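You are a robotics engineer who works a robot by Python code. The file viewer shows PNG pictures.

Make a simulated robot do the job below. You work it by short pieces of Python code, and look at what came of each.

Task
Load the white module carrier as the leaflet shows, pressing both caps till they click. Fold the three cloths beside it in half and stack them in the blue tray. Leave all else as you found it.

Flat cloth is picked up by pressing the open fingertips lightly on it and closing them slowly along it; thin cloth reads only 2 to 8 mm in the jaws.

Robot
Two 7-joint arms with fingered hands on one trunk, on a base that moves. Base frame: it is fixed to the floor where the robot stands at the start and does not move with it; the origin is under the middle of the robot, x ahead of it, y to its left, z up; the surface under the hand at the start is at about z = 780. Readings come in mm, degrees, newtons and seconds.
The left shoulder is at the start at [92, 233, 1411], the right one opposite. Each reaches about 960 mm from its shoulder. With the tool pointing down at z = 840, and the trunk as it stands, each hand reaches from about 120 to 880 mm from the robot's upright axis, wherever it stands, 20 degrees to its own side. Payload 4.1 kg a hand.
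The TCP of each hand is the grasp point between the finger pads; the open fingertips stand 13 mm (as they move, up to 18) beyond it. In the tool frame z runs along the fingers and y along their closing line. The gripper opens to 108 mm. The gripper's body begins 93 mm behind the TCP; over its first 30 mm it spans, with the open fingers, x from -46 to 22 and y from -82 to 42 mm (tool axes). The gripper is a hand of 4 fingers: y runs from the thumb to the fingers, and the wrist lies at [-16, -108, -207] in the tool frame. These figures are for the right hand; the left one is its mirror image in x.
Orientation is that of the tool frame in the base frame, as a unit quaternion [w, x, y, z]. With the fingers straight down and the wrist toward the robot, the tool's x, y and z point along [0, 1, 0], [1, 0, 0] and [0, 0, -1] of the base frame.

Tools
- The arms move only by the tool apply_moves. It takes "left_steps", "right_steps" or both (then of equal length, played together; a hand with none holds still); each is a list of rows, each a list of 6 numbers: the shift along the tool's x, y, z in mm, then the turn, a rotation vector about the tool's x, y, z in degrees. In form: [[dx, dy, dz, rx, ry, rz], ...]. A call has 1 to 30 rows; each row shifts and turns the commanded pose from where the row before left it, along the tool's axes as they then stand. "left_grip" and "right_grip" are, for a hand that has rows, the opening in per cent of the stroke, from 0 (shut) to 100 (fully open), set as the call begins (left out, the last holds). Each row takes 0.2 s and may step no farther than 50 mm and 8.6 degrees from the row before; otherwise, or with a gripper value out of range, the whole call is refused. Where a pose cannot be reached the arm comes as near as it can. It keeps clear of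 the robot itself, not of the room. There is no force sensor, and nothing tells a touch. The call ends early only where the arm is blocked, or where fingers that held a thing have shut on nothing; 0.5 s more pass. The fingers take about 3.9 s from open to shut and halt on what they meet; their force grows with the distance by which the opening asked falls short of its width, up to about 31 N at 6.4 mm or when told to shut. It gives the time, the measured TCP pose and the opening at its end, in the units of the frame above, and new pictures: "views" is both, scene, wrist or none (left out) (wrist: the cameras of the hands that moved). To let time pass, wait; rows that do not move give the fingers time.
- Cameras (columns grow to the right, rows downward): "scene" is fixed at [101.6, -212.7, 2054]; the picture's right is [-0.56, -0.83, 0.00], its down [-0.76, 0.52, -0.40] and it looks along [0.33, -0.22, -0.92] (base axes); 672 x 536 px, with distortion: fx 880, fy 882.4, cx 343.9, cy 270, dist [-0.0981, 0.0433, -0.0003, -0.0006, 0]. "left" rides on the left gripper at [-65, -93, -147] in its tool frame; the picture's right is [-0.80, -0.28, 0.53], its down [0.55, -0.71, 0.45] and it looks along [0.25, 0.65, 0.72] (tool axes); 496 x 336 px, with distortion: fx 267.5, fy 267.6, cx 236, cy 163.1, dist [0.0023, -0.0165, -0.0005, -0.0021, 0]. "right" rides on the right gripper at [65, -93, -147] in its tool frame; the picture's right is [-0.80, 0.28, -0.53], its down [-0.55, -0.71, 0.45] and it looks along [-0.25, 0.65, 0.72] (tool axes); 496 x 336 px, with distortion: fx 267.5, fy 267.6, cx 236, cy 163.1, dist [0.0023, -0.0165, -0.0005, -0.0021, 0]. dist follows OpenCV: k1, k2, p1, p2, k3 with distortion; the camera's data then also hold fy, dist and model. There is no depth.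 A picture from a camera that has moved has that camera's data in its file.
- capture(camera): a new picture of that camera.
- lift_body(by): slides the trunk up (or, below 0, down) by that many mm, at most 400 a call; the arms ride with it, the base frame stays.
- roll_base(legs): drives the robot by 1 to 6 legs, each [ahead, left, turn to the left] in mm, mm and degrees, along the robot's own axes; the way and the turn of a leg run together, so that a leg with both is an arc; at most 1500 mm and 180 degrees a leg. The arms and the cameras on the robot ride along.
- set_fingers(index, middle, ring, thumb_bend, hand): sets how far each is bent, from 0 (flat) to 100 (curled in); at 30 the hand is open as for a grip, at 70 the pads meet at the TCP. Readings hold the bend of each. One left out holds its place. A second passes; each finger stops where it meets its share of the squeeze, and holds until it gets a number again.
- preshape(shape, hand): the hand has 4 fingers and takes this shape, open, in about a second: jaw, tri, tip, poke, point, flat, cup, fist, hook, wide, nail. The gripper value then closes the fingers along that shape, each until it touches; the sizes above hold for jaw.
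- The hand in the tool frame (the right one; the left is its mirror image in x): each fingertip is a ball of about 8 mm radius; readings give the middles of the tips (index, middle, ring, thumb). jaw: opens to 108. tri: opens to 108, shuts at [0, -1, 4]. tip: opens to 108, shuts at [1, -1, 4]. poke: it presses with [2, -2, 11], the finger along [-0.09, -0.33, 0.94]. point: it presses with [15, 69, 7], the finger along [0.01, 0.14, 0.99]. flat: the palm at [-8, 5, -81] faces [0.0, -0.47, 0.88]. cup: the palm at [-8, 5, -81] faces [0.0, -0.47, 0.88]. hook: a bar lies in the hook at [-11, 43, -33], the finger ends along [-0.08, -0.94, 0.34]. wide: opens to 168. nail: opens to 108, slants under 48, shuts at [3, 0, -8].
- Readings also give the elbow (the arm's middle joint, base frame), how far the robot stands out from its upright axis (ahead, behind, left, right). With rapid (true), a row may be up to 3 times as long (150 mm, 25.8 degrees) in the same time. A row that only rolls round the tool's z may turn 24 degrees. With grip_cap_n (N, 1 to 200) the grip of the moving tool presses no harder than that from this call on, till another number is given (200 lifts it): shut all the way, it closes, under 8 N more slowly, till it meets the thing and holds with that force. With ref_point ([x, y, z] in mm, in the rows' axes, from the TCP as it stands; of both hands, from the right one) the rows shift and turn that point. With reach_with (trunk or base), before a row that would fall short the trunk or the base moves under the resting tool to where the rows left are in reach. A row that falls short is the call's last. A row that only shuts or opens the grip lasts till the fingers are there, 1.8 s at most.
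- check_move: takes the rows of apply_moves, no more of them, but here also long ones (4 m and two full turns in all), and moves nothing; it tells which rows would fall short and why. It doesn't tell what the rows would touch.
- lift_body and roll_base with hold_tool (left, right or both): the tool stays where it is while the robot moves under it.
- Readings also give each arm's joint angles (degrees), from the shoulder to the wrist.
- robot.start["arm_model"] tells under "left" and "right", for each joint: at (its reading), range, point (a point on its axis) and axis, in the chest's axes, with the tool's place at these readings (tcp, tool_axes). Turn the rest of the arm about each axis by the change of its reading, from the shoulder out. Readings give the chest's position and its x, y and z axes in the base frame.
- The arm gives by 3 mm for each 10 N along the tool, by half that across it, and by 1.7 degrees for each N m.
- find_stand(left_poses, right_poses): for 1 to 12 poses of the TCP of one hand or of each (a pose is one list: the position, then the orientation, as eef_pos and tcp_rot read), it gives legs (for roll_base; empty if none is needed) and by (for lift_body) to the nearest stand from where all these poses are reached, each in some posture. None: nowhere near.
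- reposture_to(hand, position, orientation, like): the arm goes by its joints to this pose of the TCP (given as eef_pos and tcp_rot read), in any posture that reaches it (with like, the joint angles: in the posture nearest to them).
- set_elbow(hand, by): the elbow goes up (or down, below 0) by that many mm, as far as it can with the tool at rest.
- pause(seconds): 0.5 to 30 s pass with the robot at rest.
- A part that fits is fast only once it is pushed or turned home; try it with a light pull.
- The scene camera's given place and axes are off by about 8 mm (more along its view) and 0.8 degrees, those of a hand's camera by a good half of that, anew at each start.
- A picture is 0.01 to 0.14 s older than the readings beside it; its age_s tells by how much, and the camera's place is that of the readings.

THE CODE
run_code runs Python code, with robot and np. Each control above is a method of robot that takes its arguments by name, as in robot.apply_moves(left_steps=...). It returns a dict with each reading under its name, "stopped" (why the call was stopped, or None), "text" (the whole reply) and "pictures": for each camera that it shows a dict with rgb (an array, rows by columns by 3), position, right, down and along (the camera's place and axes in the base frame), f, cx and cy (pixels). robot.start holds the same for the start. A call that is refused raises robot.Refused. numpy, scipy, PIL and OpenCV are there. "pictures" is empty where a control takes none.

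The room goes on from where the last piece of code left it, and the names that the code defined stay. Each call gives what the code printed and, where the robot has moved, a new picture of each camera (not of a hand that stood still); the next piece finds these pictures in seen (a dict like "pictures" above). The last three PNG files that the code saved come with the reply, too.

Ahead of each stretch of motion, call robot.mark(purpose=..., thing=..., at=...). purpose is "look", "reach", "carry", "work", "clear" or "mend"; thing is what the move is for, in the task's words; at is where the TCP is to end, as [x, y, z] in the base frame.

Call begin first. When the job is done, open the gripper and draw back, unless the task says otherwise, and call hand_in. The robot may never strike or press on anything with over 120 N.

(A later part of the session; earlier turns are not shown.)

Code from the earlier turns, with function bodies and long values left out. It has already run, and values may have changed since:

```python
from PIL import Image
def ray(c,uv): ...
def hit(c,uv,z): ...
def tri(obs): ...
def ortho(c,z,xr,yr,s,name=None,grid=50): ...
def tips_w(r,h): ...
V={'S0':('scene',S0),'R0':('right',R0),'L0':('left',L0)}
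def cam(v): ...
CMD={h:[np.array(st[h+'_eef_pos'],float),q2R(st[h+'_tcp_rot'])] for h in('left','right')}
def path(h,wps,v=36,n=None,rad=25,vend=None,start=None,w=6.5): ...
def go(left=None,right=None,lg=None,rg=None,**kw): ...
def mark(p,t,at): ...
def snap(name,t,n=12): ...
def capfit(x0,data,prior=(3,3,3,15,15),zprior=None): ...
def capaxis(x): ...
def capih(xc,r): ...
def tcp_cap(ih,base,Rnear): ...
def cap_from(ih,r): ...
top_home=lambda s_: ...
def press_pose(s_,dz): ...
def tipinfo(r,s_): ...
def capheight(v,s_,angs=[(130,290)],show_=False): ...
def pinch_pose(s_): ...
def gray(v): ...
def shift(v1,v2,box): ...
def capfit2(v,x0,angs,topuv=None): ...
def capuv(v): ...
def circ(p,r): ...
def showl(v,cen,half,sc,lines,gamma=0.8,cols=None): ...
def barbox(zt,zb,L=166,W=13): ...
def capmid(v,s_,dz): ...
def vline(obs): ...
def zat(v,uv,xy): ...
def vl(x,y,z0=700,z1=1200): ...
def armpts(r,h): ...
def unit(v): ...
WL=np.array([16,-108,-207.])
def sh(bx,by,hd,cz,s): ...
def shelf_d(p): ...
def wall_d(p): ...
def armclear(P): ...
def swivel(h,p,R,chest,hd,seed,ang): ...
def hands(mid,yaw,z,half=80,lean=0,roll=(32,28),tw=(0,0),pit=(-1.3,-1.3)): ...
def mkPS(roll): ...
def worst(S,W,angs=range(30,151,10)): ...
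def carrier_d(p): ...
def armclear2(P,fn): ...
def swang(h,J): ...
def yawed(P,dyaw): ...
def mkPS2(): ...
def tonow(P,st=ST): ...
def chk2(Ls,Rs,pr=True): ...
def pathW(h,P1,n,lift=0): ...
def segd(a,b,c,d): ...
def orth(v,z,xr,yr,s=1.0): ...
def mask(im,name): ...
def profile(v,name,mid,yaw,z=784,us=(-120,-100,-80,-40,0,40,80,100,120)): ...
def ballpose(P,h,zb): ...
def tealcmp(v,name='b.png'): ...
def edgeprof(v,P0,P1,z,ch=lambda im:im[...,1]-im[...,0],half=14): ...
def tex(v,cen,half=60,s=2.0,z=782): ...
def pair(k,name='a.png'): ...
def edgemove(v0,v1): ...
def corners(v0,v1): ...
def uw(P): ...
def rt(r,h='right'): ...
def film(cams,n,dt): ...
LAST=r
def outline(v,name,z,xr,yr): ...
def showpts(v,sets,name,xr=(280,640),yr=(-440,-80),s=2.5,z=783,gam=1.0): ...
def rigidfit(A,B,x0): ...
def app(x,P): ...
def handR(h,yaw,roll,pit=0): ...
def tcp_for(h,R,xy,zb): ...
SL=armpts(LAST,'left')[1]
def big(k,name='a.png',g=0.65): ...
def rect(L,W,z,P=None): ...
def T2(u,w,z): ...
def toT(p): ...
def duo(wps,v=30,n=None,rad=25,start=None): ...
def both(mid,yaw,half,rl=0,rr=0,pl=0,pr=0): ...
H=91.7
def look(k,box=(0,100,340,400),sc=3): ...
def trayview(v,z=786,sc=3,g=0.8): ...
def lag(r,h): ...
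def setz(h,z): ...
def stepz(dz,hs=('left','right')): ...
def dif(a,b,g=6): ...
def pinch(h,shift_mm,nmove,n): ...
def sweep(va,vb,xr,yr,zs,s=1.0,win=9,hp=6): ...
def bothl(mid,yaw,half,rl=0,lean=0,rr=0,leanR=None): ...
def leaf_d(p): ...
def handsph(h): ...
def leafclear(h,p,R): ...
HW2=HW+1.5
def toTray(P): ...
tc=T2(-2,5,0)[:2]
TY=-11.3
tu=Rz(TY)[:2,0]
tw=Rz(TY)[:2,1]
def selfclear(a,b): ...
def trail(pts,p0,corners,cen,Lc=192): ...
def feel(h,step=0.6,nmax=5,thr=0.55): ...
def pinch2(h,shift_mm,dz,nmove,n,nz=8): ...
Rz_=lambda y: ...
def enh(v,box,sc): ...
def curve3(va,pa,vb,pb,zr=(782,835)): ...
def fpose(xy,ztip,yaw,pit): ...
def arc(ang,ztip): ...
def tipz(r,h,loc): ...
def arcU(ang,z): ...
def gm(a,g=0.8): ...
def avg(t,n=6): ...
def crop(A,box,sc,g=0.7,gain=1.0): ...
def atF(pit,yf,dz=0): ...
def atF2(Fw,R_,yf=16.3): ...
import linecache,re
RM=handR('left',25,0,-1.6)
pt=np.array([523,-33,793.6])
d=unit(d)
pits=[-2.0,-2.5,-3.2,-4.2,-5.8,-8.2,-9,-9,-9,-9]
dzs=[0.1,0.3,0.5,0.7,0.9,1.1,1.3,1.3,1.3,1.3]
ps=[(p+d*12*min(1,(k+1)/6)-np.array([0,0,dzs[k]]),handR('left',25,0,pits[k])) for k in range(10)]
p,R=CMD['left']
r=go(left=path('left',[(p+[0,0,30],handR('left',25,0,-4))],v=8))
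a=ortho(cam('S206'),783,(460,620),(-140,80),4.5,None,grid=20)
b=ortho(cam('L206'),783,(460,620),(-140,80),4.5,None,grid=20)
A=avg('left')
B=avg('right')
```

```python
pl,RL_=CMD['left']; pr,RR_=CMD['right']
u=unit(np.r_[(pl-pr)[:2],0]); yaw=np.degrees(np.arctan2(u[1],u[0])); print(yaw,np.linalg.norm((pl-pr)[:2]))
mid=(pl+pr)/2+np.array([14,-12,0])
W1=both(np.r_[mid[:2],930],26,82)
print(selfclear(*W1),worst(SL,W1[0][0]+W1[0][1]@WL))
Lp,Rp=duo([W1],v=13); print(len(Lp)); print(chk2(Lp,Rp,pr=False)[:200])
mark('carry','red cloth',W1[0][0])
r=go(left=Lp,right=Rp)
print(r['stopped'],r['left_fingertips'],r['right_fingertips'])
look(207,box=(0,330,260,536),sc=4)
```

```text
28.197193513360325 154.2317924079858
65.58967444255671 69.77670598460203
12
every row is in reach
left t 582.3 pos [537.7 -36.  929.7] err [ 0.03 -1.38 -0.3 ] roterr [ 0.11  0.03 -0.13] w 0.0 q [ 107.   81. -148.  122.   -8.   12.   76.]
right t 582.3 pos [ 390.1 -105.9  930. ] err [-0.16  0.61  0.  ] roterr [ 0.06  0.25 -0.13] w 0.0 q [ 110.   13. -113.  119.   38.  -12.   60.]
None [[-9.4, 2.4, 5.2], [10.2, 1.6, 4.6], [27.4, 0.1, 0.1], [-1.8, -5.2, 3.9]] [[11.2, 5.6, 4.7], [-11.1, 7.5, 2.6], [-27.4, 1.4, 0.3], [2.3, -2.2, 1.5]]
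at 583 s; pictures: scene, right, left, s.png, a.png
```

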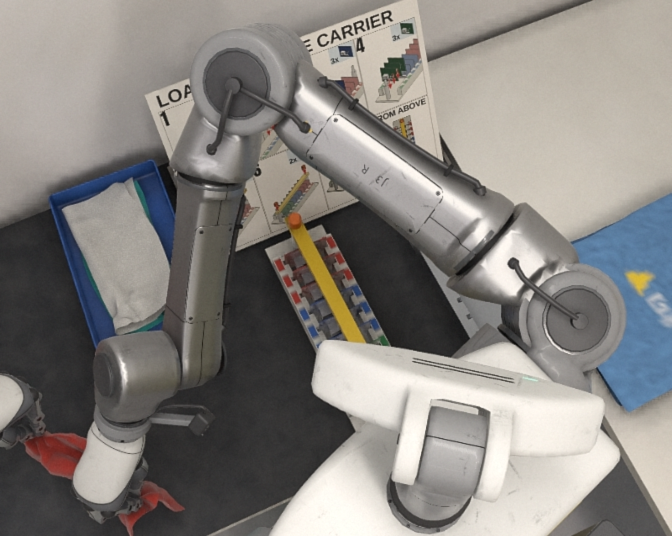

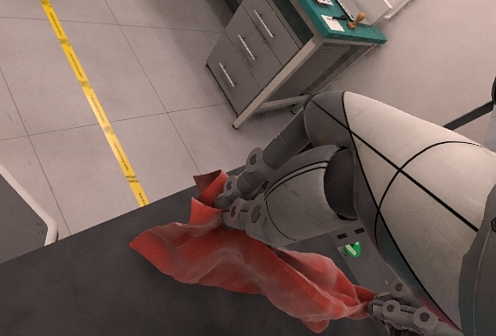

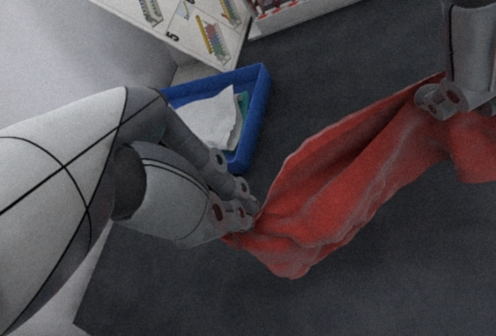

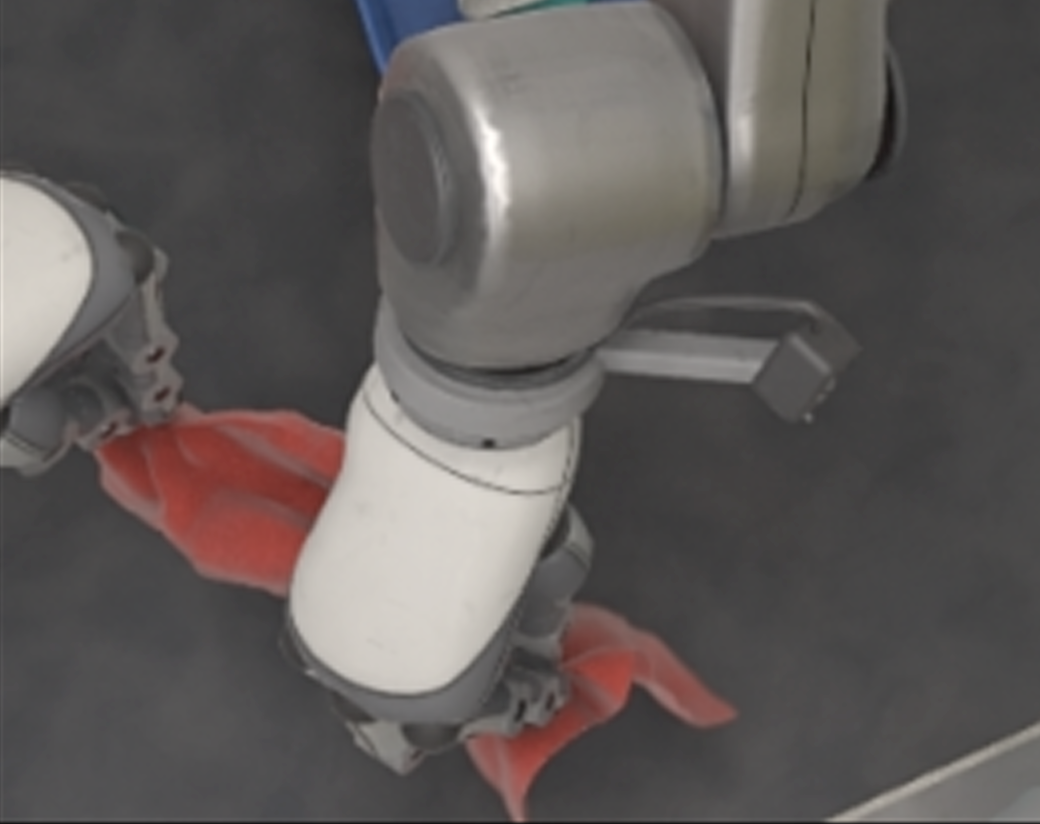

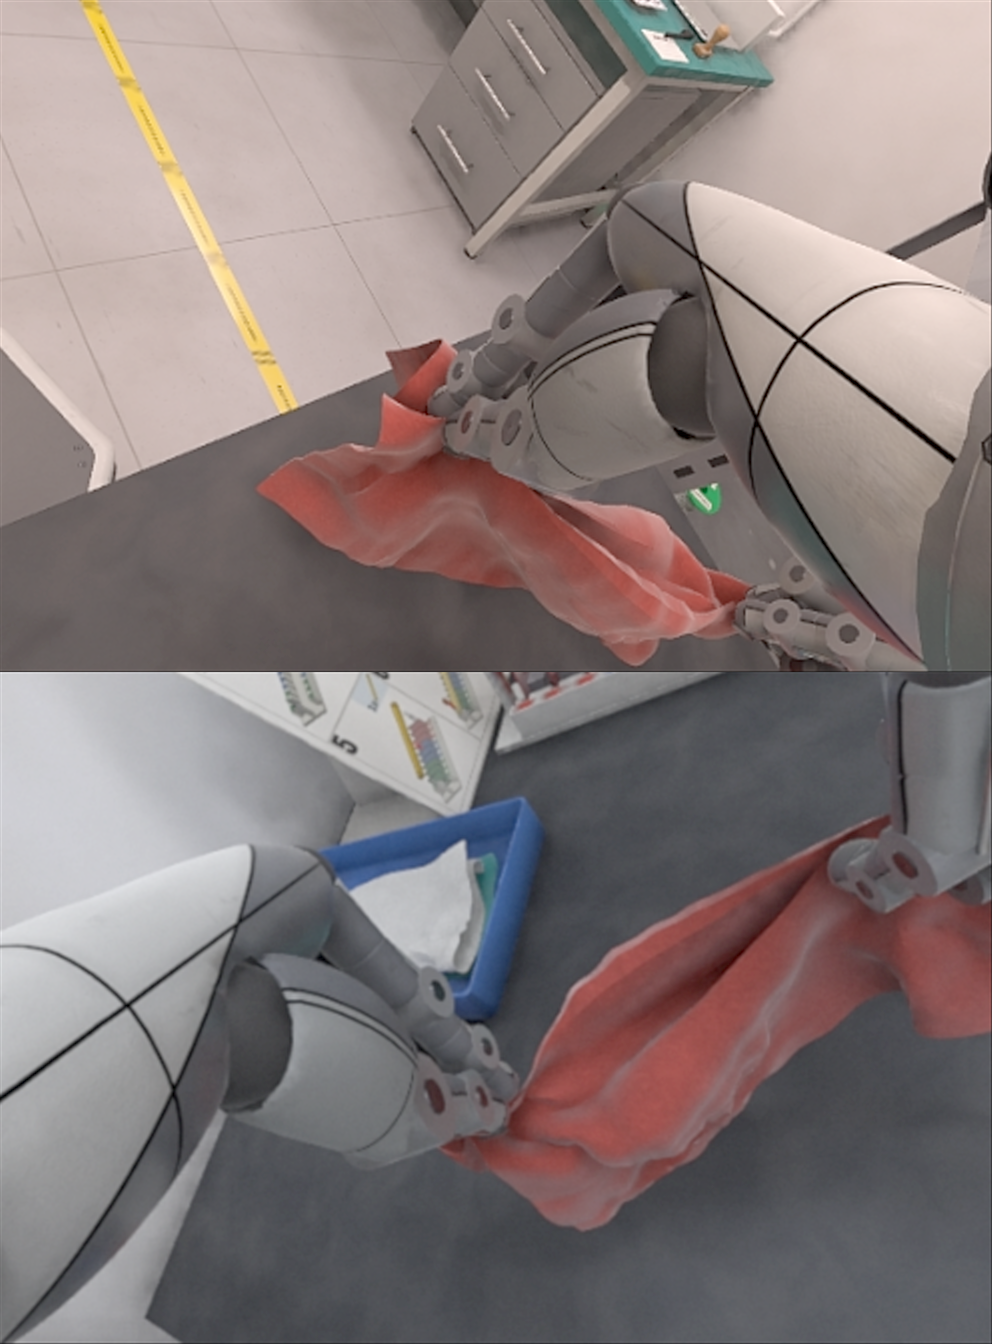

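```python
mid=(CMD['left'][0]+CMD['right'][0])/2
W2=both(mid+np.array([6,-3,4]),25,90)
Lp,Rp=duo([W2],n=5)
mark('work','red cloth',W2[0][0])
r=go(left=Lp,right=Rp)
print(r['stopped'],r['left_fingertips'],r['right_fingertips'])
look(208,box=(0,330,260,536),sc=4)
```

```text
left t 584.1 pos [551.1 -36.4 934.2] err [-0.43 -0.87  0.2 ] roterr [ 0.02 -0.11  0.04] w 0.0 q [ 103.   81. -142.  117.  -18.   17.   86.]
right t 584.1 pos [ 389.1 -110.9  933.9] err [ 0.7  0.7 -0.1] roterr [0.17 0.27 0.04] w 0.0 q [ 110.   14. -113.  121.   38.  -14.   61.]
None [[-9.4, 2.4, 5.2], [10.2, 1.6, 4.6], [27.4, 0.1, 0.1], [-1.8, -5.2, 3.9]] [[11.2, 5.6, 4.7], [-11.1, 7.5, 2.6], [-27.4, 1.4, 0.3], [2.3, -2.2, 1.5]]
at 584 s; pictures: scene, right, left, s.png, a.png
```

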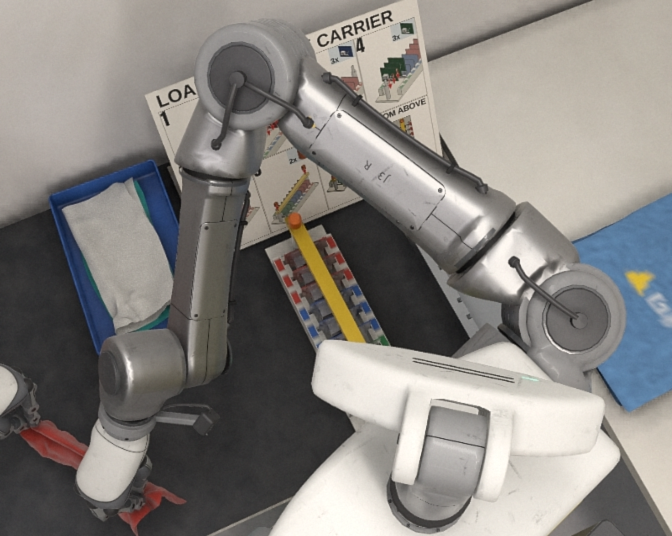

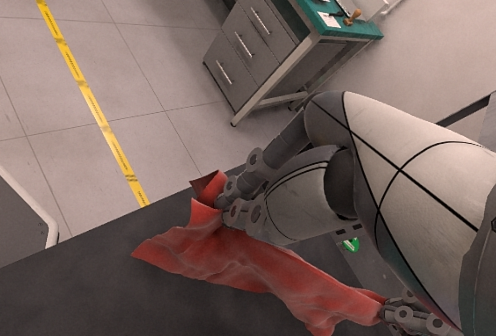

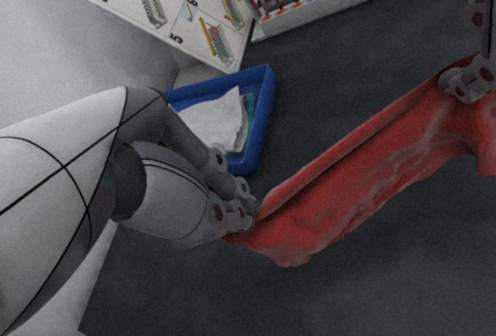

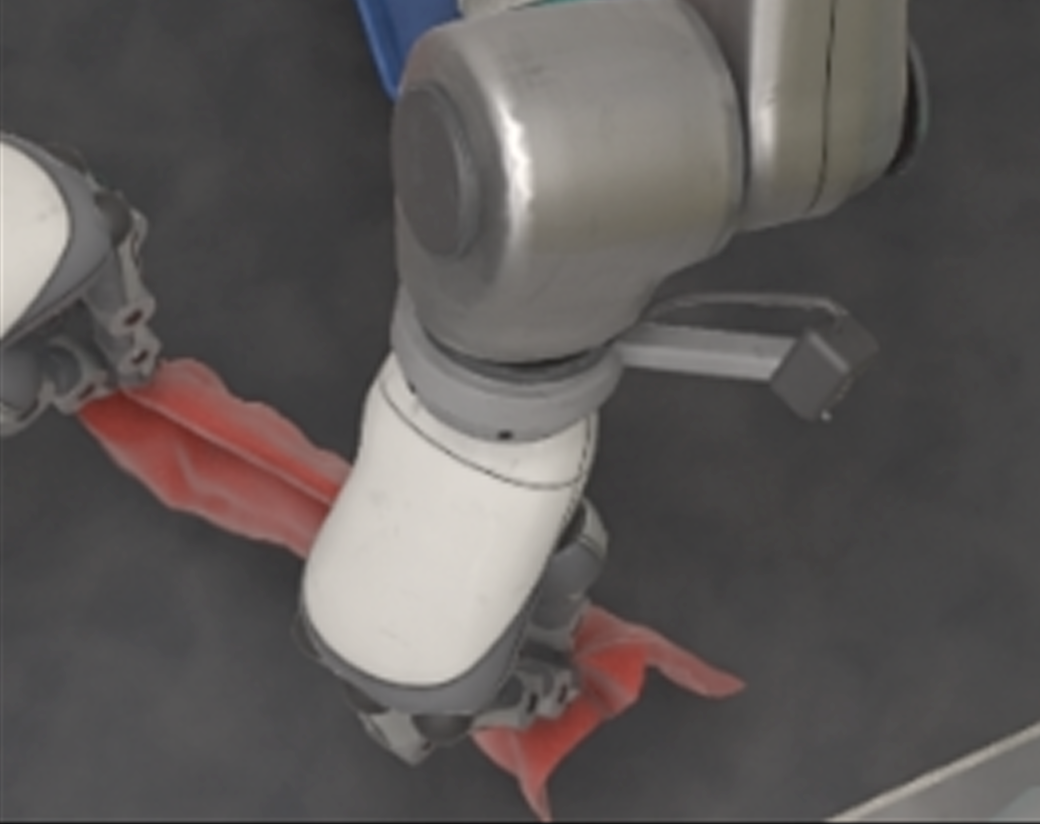

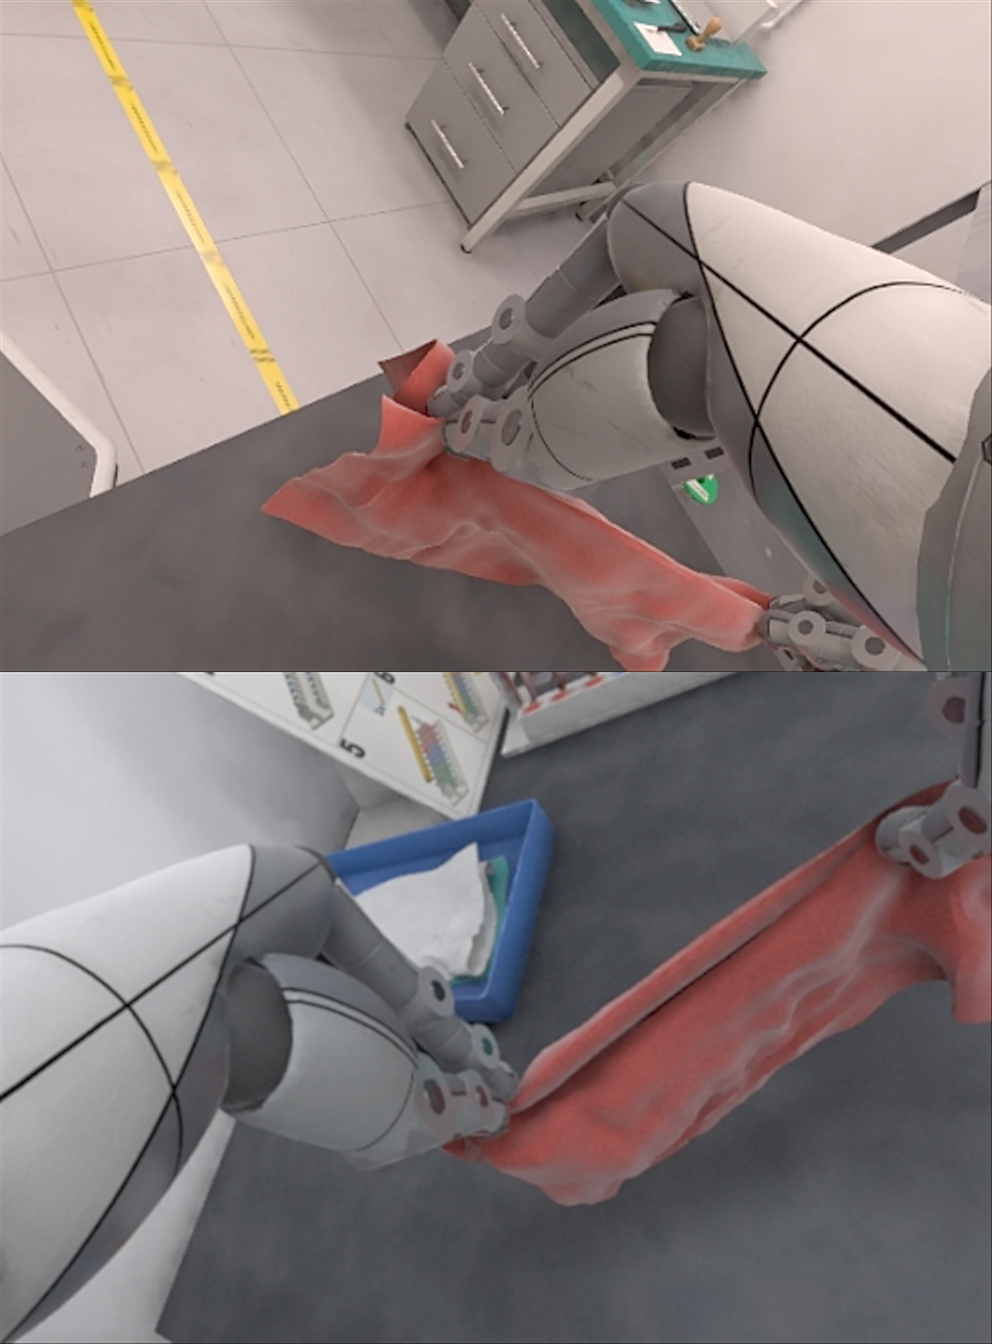

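```python
Image.fromarray(crop(np.asarray(V['R208'][1]['rgb']).astype(float),(120,160,400,336),3.6,0.9,1.15)).save('a.png')
Image.fromarray(crop(np.asarray(V['L208'][1]['rgb']).astype(float),(210,40,496,290),3.5,0.8,1.5)).save('b.png')
Image.fromarray(crop(np.asarray(V['S208'][1]['rgb']).astype(float),(0,400,200,536),5,0.8,1.1)).save('c.png')
```

```text
at 584 s; pictures: a.png, b.png, c.png
```

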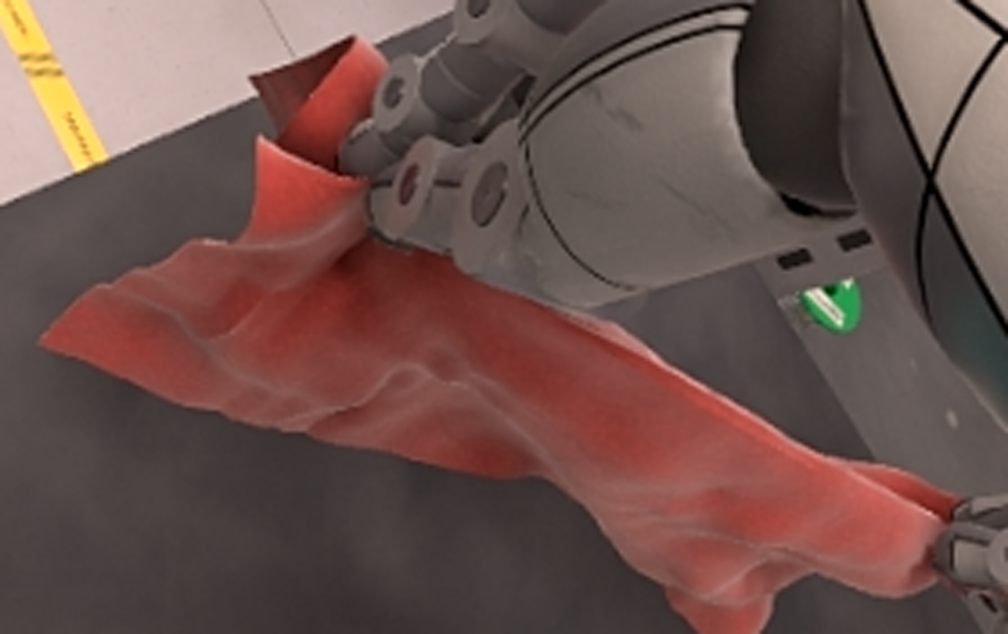

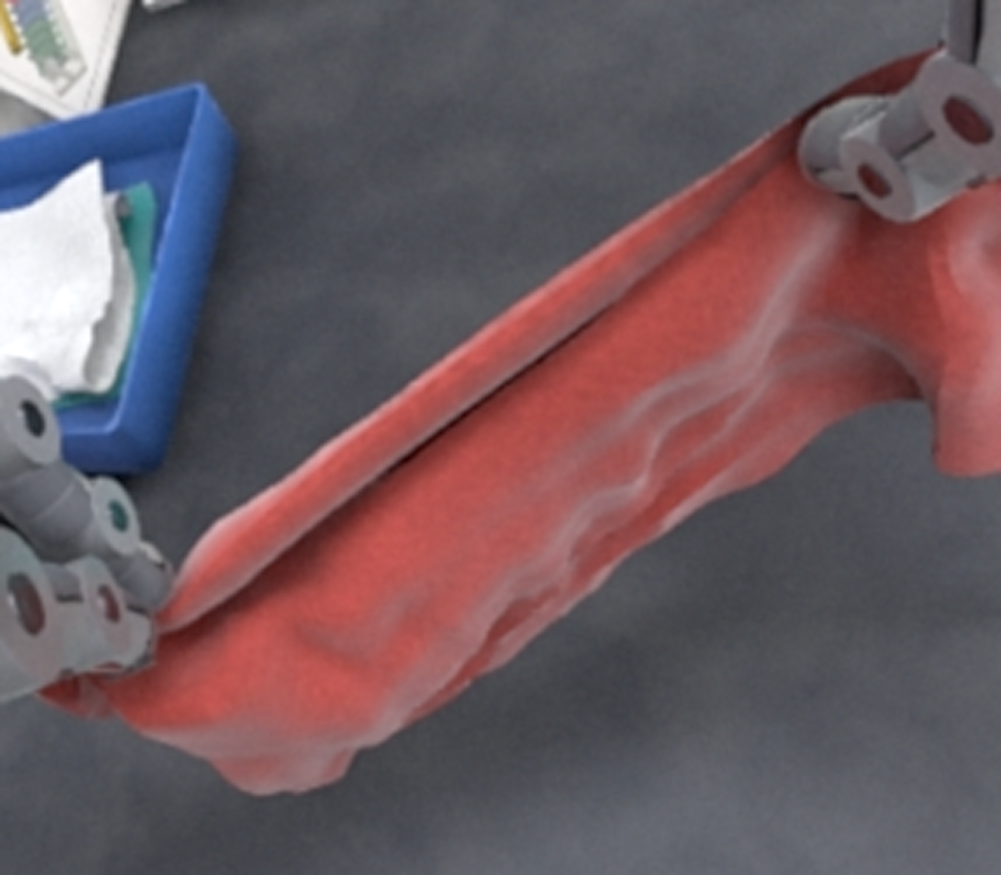

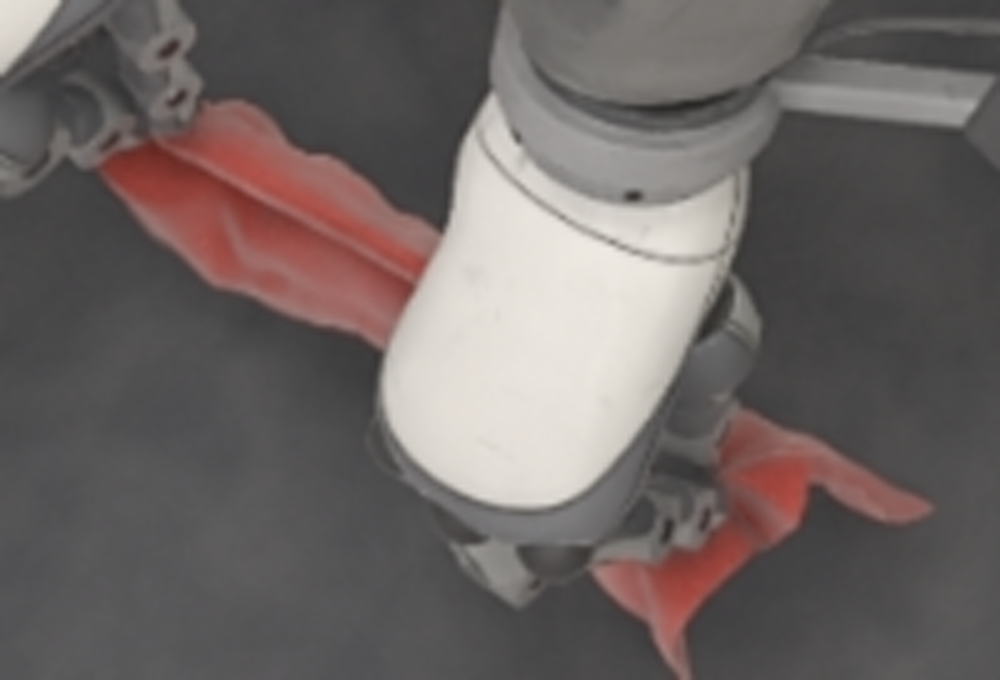

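```python
pl=np.array(LAST['left_eef_pos']); pr=np.array(LAST['right_eef_pos']); uu=unit(np.r_[(pl-pr)[:2],0]); ww=np.array([-uu[1],uu[0],0])
loc=lambda P: np.round([(P-pr)@uu,(P-pr)@ww,P[2]-pr[2]],0)
Rp_=lambda x,y:(120+x/3.6,160+y/3.6); Lp_=lambda x,y:(210+x/3.5,40+y/3.5); Sp_=lambda x,y:(x/5,400+y/5)
for nm,a,b in [('NR',Rp_(40,343),Sp_(932,510)),('crest?',Rp_(260,138),Sp_(690,680)),('NL?',Rp_(250,77),Sp_(690,680)),('kink',Rp_(355,36),Sp_(690,680)),('k2',Rp_(190,240),Sp_(808,484))]:
    P,e=tri([(cam('R208'),np.array(a)),(cam('S208'),np.array(b))]); print(nm,loc(P),e)
def onplane(v,uv,w0):
    c=cam(v); d=ray(c,np.array(uv))[0]; o=np.array(c['position']); t=(w0-(o-pr)@ww)/(d@ww); return o+t*d
print('cams',loc(np.array(cam('R208')['position'])),loc(np.array(cam('L208')['position'])))
for w0 in (0,-10,-20):
    print('right hem w',w0,[loc(onplane('R208',Rp_(*q),w0))[[0,2]].tolist() for q in [(150,390),(300,432),(480,478),(540,478),(665,590),(760,632)]])
for w0 in (0,10,20):
    print('left hem w',w0,[loc(onplane('L208',Lp_(*q),w0))[[0,2]].tolist() for q in [(970,475),(915,400),(780,468),(670,525),(500,665),(420,720),(340,780),(260,795)]])
for z in (900,860,830):
    print('S left outline z',z,[loc(hit(cam('S208'),np.array(Sp_(*q)),z))[:2].tolist() for q in [(100,168),(215,287),(300,322),(385,348)]],'right',[loc(hit(cam('S208'),np.array(Sp_(*q)),z))[:2].tolist() for q in [(240,100),(330,156),(420,215),(740,408)]])
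```

```text
NR [ -39.  -29. -106.] [array([-1.2, -0.1]), array([-0.7, -0.2])]
crest? [-14.  43. -88.] [array([0.4, 0.1]), array([0.3, 0.1])]
NL? [-25.  42. -61.] [array([4.7, 1.6]), array([3.2, 1.6])]
kink [-24.  42. -24.] [array([-5.6, -2.8]), array([-3.4, -2.4])]
k2 [-26. -15. -37.] [array([3.7, 1.2]), array([2., 1.])]
cams [-66. -97. 154.] [112.  92. 149.]
right hem w 0 [[14.0, -202.0], [59.0, -165.0], [105.0, -123.0], [110.0, -98.0], [195.0, -133.0], [233.0, -125.0]]
right hem w -10 [[6.0, -165.0], [46.0, -133.0], [87.0, -94.0], [92.0, -72.0], [168.0, -103.0], [202.0, -97.0]]
right hem w -20 [[-2.0, -129.0], [33.0, -100.0], [70.0, -66.0], [74.0, -47.0], [141.0, -74.0], [171.0, -68.0]]
left hem w 0 [[-18.0, -185.0], [7.0, -110.0], [40.0, -106.0], [68.0, -104.0], [122.0, -136.0], [151.0, -146.0], [185.0, -162.0], [205.0, -139.0]]
left hem w 10 [[-4.0, -148.0], [18.0, -82.0], [48.0, -78.0], [73.0, -76.0], [121.0, -105.0], [147.0, -114.0], [177.0, -128.0], [195.0, -107.0]]
left hem w 20 [[10.0, -112.0], [30.0, -54.0], [56.0, -51.0], [78.0, -49.0], [120.0, -74.0], [143.0, -82.0], [169.0, -95.0], [185.0, -76.0]]
S left outline z 900 [[187.0, 19.0], [140.0, 28.0], [115.0, 23.0], [92.0, 16.0]] right [[166.0, -16.0], [136.0, -17.0], [105.0, -17.0], [2.0, -21.0]]
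S left outline z 860 [[204.0, 19.0], [156.0, 28.0], [130.0, 23.0], [106.0, 16.0]] right [[183.0, -17.0], [151.0, -18.0], [120.0, -18.0], [13.0, -22.0]]
S left outline z 830 [[217.0, 19.0], [168.0, 28.0], [141.0, 23.0], [116.0, 16.0]] right [[195.0, -18.0], [163.0, -19.0], [131.0, -19.0], [21.0, -24.0]]
at 584 s; pictures: none, as the robot has not moved
```

```python
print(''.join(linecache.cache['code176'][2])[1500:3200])
print(tc,TY,H,HW2)
HR=90.0
m0=(CMD['left'][0]+CMD['right'][0])/2; y0=25.0
def carry(mE,bul,dz=14):
    wp=[]
    for s in np.linspace(0,1,8)[1:]:
        m=m0[:2]+(mE[:2]-m0[:2])*s+np.array(bul)*np.sin(np.pi*s)
        wp.append(bothl(np.r_[m,m0[2]+(mE[2]-m0[2])*s+dz*abs(np.sin(np.pi*s))**0.7],y0+(TY-y0)*min(1,s/0.86),HR,22*max(0,(s-0.15)/0.85),0))
    return duo(wp,v=26,rad=30)
mE=T2(10,135,945); print(m0,mE)
for bul in ((0,0),(-5,-25),(-8,-50)):
    Lp,Rp=carry(mE,bul)
    print(bul,len(Lp),[round(worst(SL,a[0]+a[1]@WL)) for a in Lp],[round(wall_d(a[0]+a[1]@WL)-52) for a in Lp][-3:],round(min(selfclear(a,b) for a,b in zip(Lp,Rp))))
layr=[bothl(T2(10,w_,z_),TY,HR,22,l_) for w_,z_,l_ in [(130,925,0),(112,903,0),(55,888,0),(10,858,2),(-24,832,5),(-40,819,7)]]
L2,R2=duo(layr,v=30,start=(Lp[-1],Rp[-1]))
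for a,b in zip(L2,R2):
    w=a[0]+a[1]@WL; print(a[0].round(),b[0].round(),round(np.linalg.norm(w-SL)),round(worst(SL,w)),round(wall_d(w)-52),round(leafclear('left',*a)),round(leafclear('right',*b)),round(selfclear(a,b)))
chk2(Lp+L2,Rp+R2)
```

```text
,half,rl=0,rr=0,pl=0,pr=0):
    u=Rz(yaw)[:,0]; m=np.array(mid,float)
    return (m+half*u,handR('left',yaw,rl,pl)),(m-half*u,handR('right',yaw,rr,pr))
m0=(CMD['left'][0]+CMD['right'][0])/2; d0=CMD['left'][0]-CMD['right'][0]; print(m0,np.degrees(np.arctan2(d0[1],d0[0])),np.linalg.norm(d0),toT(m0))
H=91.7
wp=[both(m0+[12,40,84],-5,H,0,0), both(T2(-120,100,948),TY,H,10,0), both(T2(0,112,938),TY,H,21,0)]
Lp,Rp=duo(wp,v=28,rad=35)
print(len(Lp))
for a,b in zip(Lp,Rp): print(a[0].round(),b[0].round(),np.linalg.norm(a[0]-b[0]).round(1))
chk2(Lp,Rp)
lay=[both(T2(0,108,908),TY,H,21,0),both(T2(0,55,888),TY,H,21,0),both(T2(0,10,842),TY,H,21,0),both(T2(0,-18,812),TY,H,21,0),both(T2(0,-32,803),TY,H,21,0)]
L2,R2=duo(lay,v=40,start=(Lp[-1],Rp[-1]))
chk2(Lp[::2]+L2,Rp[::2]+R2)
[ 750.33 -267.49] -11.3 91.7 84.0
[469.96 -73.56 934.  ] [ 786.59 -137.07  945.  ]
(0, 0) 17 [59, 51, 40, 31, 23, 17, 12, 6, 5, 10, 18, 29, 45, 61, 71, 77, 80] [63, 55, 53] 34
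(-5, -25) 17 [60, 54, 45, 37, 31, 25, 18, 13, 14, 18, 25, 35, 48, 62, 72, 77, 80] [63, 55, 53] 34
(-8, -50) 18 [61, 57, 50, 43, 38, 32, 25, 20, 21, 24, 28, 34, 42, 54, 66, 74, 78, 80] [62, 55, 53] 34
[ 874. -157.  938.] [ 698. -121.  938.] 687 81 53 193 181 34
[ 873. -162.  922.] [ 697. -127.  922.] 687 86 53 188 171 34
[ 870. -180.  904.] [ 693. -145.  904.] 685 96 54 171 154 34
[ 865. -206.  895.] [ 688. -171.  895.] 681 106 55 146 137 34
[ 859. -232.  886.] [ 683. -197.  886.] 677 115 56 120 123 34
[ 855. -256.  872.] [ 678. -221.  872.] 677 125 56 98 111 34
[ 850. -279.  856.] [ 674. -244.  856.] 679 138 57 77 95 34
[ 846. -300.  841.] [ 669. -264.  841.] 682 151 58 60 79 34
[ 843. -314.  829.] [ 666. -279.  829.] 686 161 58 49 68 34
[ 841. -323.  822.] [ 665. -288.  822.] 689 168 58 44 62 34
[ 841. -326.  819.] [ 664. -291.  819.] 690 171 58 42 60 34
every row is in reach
at 584 s; pictures: scene
```

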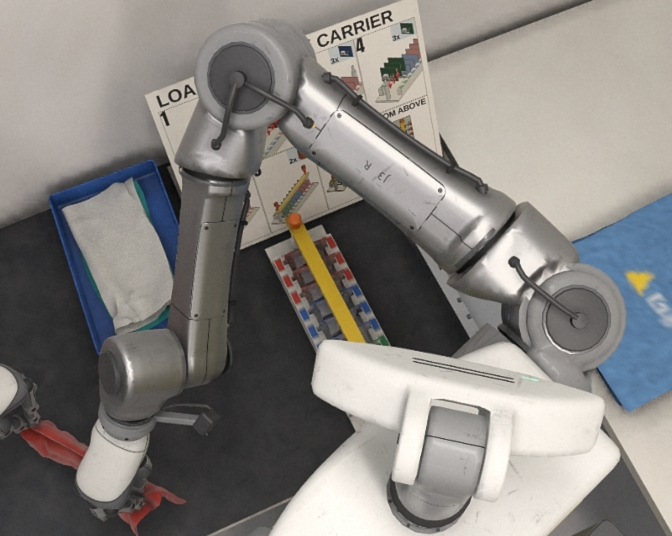

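```python
def carry(mE,bul,dz=14):
    wp=[]
    for s in np.linspace(0,1,8)[1:]:
        m=m0[:2]+(mE[:2]-m0[:2])*s+np.array(bul)*np.sin(np.pi*s)
        wp.append(bothl(np.r_[m,m0[2]+(mE[2]-m0[2])*s+dz*abs(np.sin(np.pi*s))**0.7],y0+(TY-y0)*min(1,s/0.72),HR-0.5,22*max(0,(s-0.25)/0.75),0))
    return duo(wp,v=24,rad=30)
mE=T2(10,132,940)
Lp,Rp=carry(mE,(-8,-52),22)
print(len(Lp),[round(worst(SL,a[0]+a[1]@WL)) for a in Lp],[round(np.linalg.norm(a[0]-b[0]),1) for a,b in zip(Lp,Rp)][::3])
t=chk2(Lp,Rp)
if min(worst(SL,a[0]+a[1]@WL) for a in Lp)>=22 and t.startswith('every'):
    mark('carry','red cloth',Rp[-1][0])
    r=go(left=Lp,right=Rp)
    print(r['stopped'],r['left_fingertips'],r['right_fingertips'],r['left_elbow'],r['right_elbow'])
    look(209)
```

```text
19 [61, 57, 51, 44, 37, 31, 24, 20, 22, 25, 29, 35, 43, 50, 58, 68, 76, 79, 81] [np.float64(179.8), np.float64(178.8), np.float64(178.7), np.float64(178.6), np.float64(178.9), np.float64(179.0), np.float64(179.0)]
every row is in reach
at 584 s; pictures: scene
```

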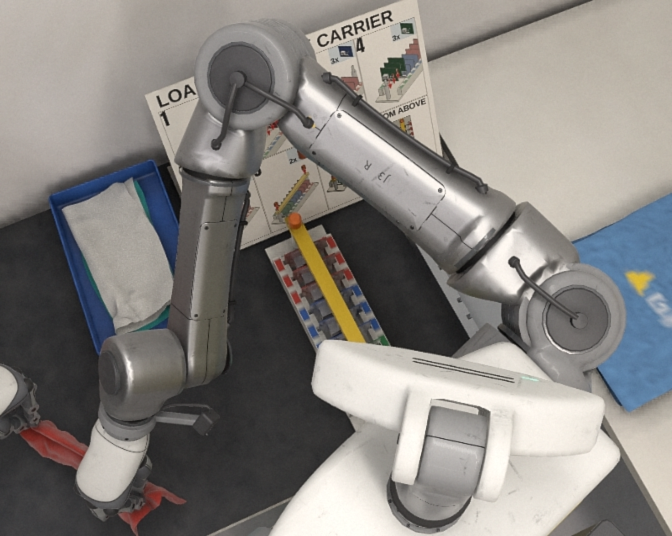

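```python
HR=89.5
Lp,Rp=carry(mE,(-10,-66),20)
print(len(Lp),[round(worst(SL,a[0]+a[1]@WL)) for a in Lp])
t=chk2(Lp,Rp)
if min(worst(SL,a[0]+a[1]@WL) for a in Lp)>=22 and t.startswith('every'):
    mark('carry','red cloth',Rp[-1][0])
    r=go(left=Lp,right=Rp)
    print(r['stopped'],r['left_fingertips'],r['right_fingertips'],r['left_elbow'],r['right_elbow'])
    look(209)
```

```text
20 [62, 59, 54, 48, 42, 35, 28, 24, 25, 27, 30, 35, 41, 47, 53, 61, 70, 77, 79, 80]
every row is in reach
left t 588.7 pos [ 874.2 -158.3  940.5] err [ 0.92 -0.85  0.5 ] roterr [ 0.13  0.23 -0.05] w 0.0 q [  85.   37. -109.   47.  -14.   54.   57.]
right t 588.7 pos [ 701.7 -122.8  939.9] err [ 2.97 -0.23 -0.1 ] roterr [ 0.35  0.08 -0.16] w 0.0 q [ 115.   16. -124.   91.  116.   -5.   10.]
None [[-9.4, 2.4, 5.2], [9.8, 4.1, 7.2], [27.4, 0.1, 0.1], [-0.4, -3.7, 4.1]] [[10.5, 6.2, 5.9], [-11.3, 6.2, 1.6], [-27.5, 1.9, -0.2], [1.8, -1.5, 2.1]] [511.0, 39.0, 1226.0] [560.0, -456.0, 1377.0]
at 589 s; pictures: scene, right, left, s.png, a.png
```

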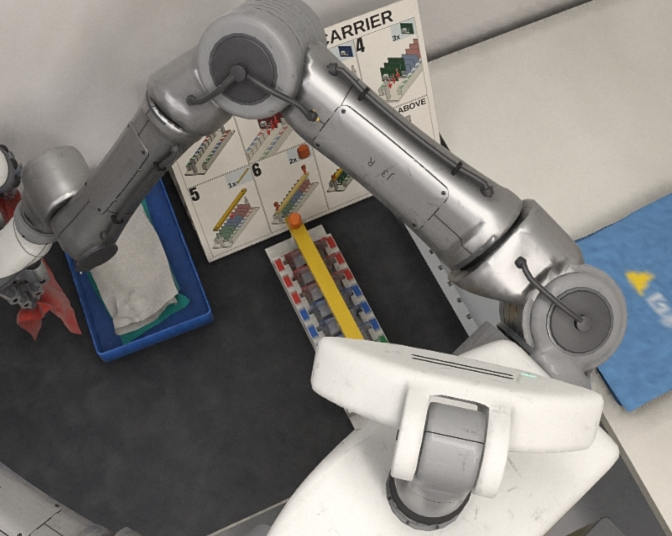

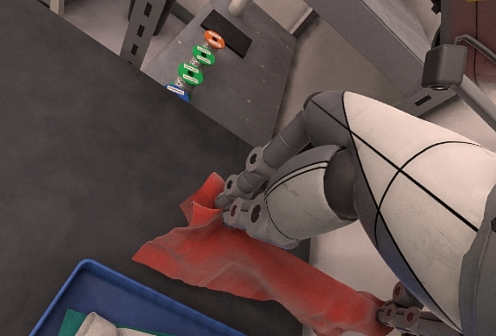

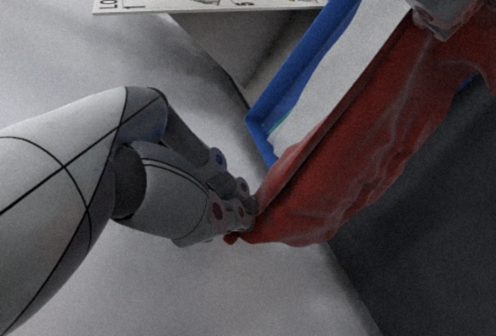

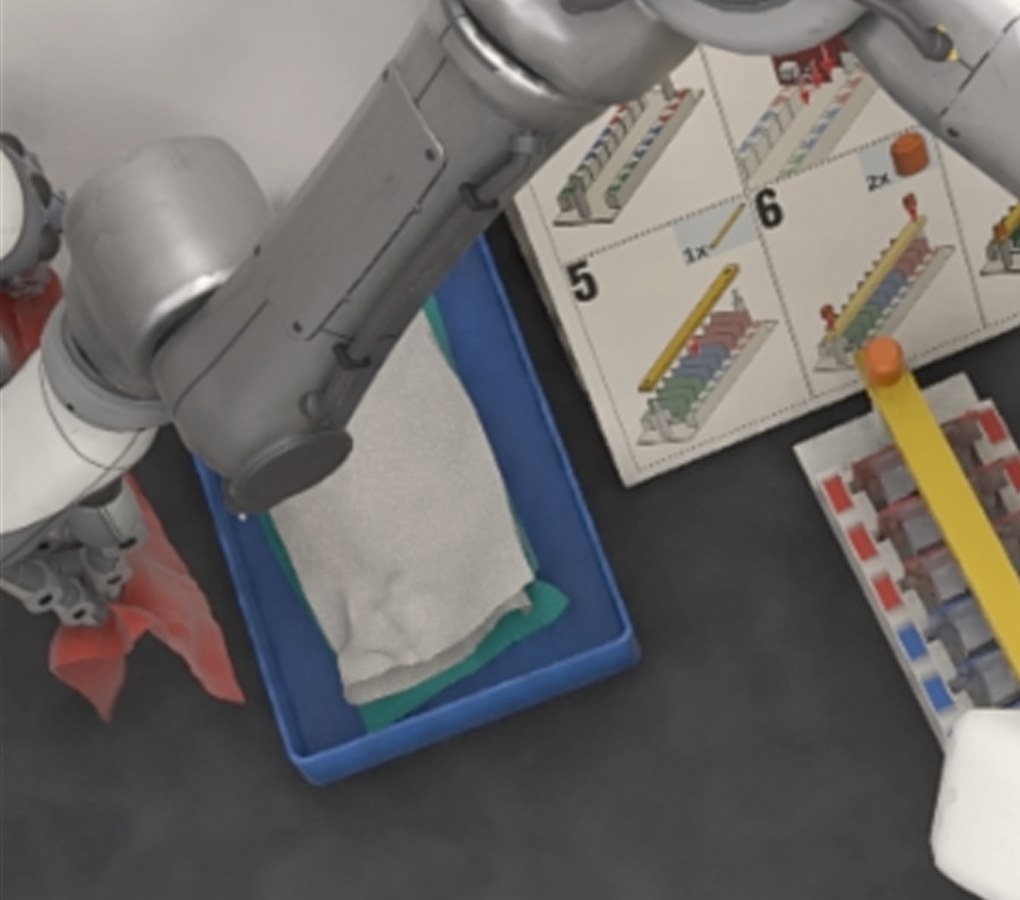

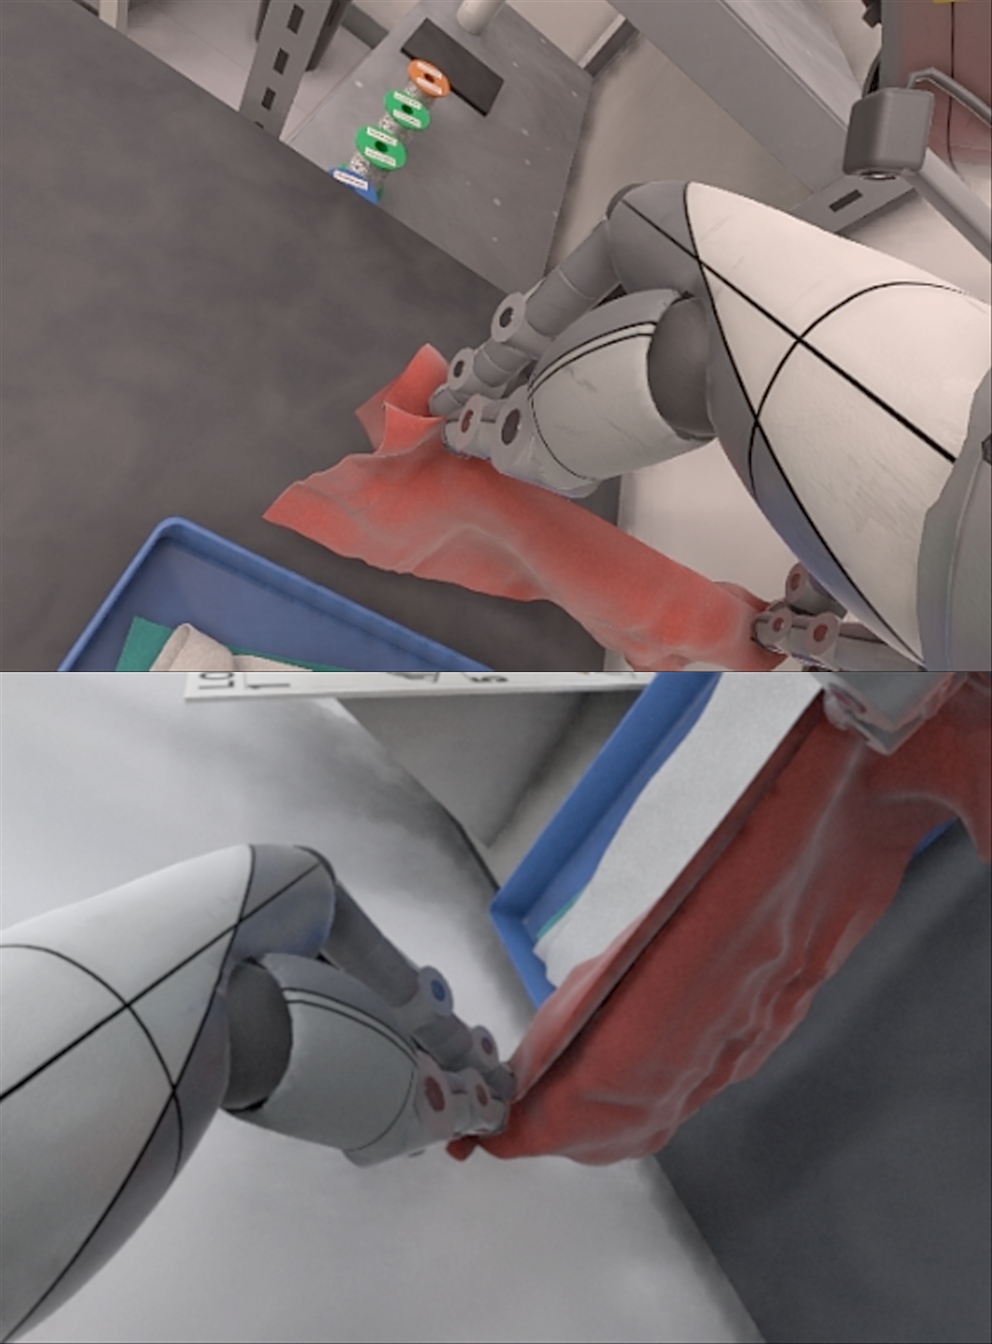

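```python
pr=np.array(LAST['right_eef_pos']); pl=np.array(LAST['left_eef_pos'])
for nm,a,b in [('NR',(131,258.5),(81.3,333.7)),('NL',(177.5,206.5),(36,340.7)),('kinkL',(214,172),(17,322))]:
    P,e=tri([(cam('R209'),np.array(a)),(cam('S209'),np.array(b))]); print(nm,toT(P).round(),P[2].round(),np.linalg.norm(P-pr).round(),e)
print(toT(pr),toT(pl))
uu=np.r_[tu,0]; ww=np.r_[tw,0]
for w0 in (0,10,20):
    print('left hem w',w0,[loc(onplane('L209',(x/2,(y-672)/2),w0))[[0,2]].tolist() for x,y in [(985,862),(955,820),(905,870),(860,955),(800,1020),(740,1080),(680,1135),(650,1160),(580,1163)]])
for w0 in (0,-10,-20):
    print('right hem w',w0,[loc(onplane('R209',(x/2,y/2),w0))[[0,2]].tolist() for x,y in [(340,555),(410,572),(480,590),(550,600),(600,640),(630,668)]])
Image.fromarray(crop(np.asarray(V['L209'][1]['rgb']).astype(float),(210,0,496,260),3.5,0.7,1.9)).save('b.png')
Image.fromarray(crop(np.asarray(V['R209'][1]['rgb']).astype(float),(120,160,400,336),3.6,0.9,1.25)).save('a.png')
```

```text
NR [-113.  100.] 839.0 112.0 [array([-0.4,  0.4]), array([-0.3, -0. ])]
NL [-98. 165.] 839.0 108.0 [array([-0.1,  0. ]), array([-0.1, -0. ])]
kinkL [-99. 166.] 923.0 44.0 [array([ 0.2, -0. ]), array([0.1, 0.1])]
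[-76.04 132.36] [100.07 131.35]
left hem w 0 [[27.0, -101.0], [28.0, -67.0], [44.0, -70.0], [70.0, -96.0], [101.0, -108.0], [138.0, -119.0], [181.0, -128.0], [204.0, -131.0], [209.0, -83.0]]
left hem w 10 [[31.0, -77.0], [31.0, -47.0], [46.0, -49.0], [69.0, -73.0], [97.0, -83.0], [129.0, -93.0], [167.0, -102.0], [188.0, -104.0], [193.0, -62.0]]
left hem w 20 [[34.0, -54.0], [35.0, -27.0], [47.0, -29.0], [68.0, -50.0], [92.0, -59.0], [121.0, -68.0], [154.0, -75.0], [172.0, -77.0], [176.0, -40.0]]
right hem w 0 [[36.0, -222.0], [72.0, -183.0], [105.0, -150.0], [127.0, -109.0], [183.0, -128.0], [230.0, -148.0]]
right hem w -10 [[25.0, -183.0], [57.0, -148.0], [87.0, -119.0], [107.0, -82.0], [157.0, -98.0], [199.0, -116.0]]
right hem w -20 [[14.0, -144.0], [43.0, -113.0], [70.0, -87.0], [87.0, -54.0], [131.0, -69.0], [168.0, -85.0]]
at 589 s; pictures: b.png, a.png
```

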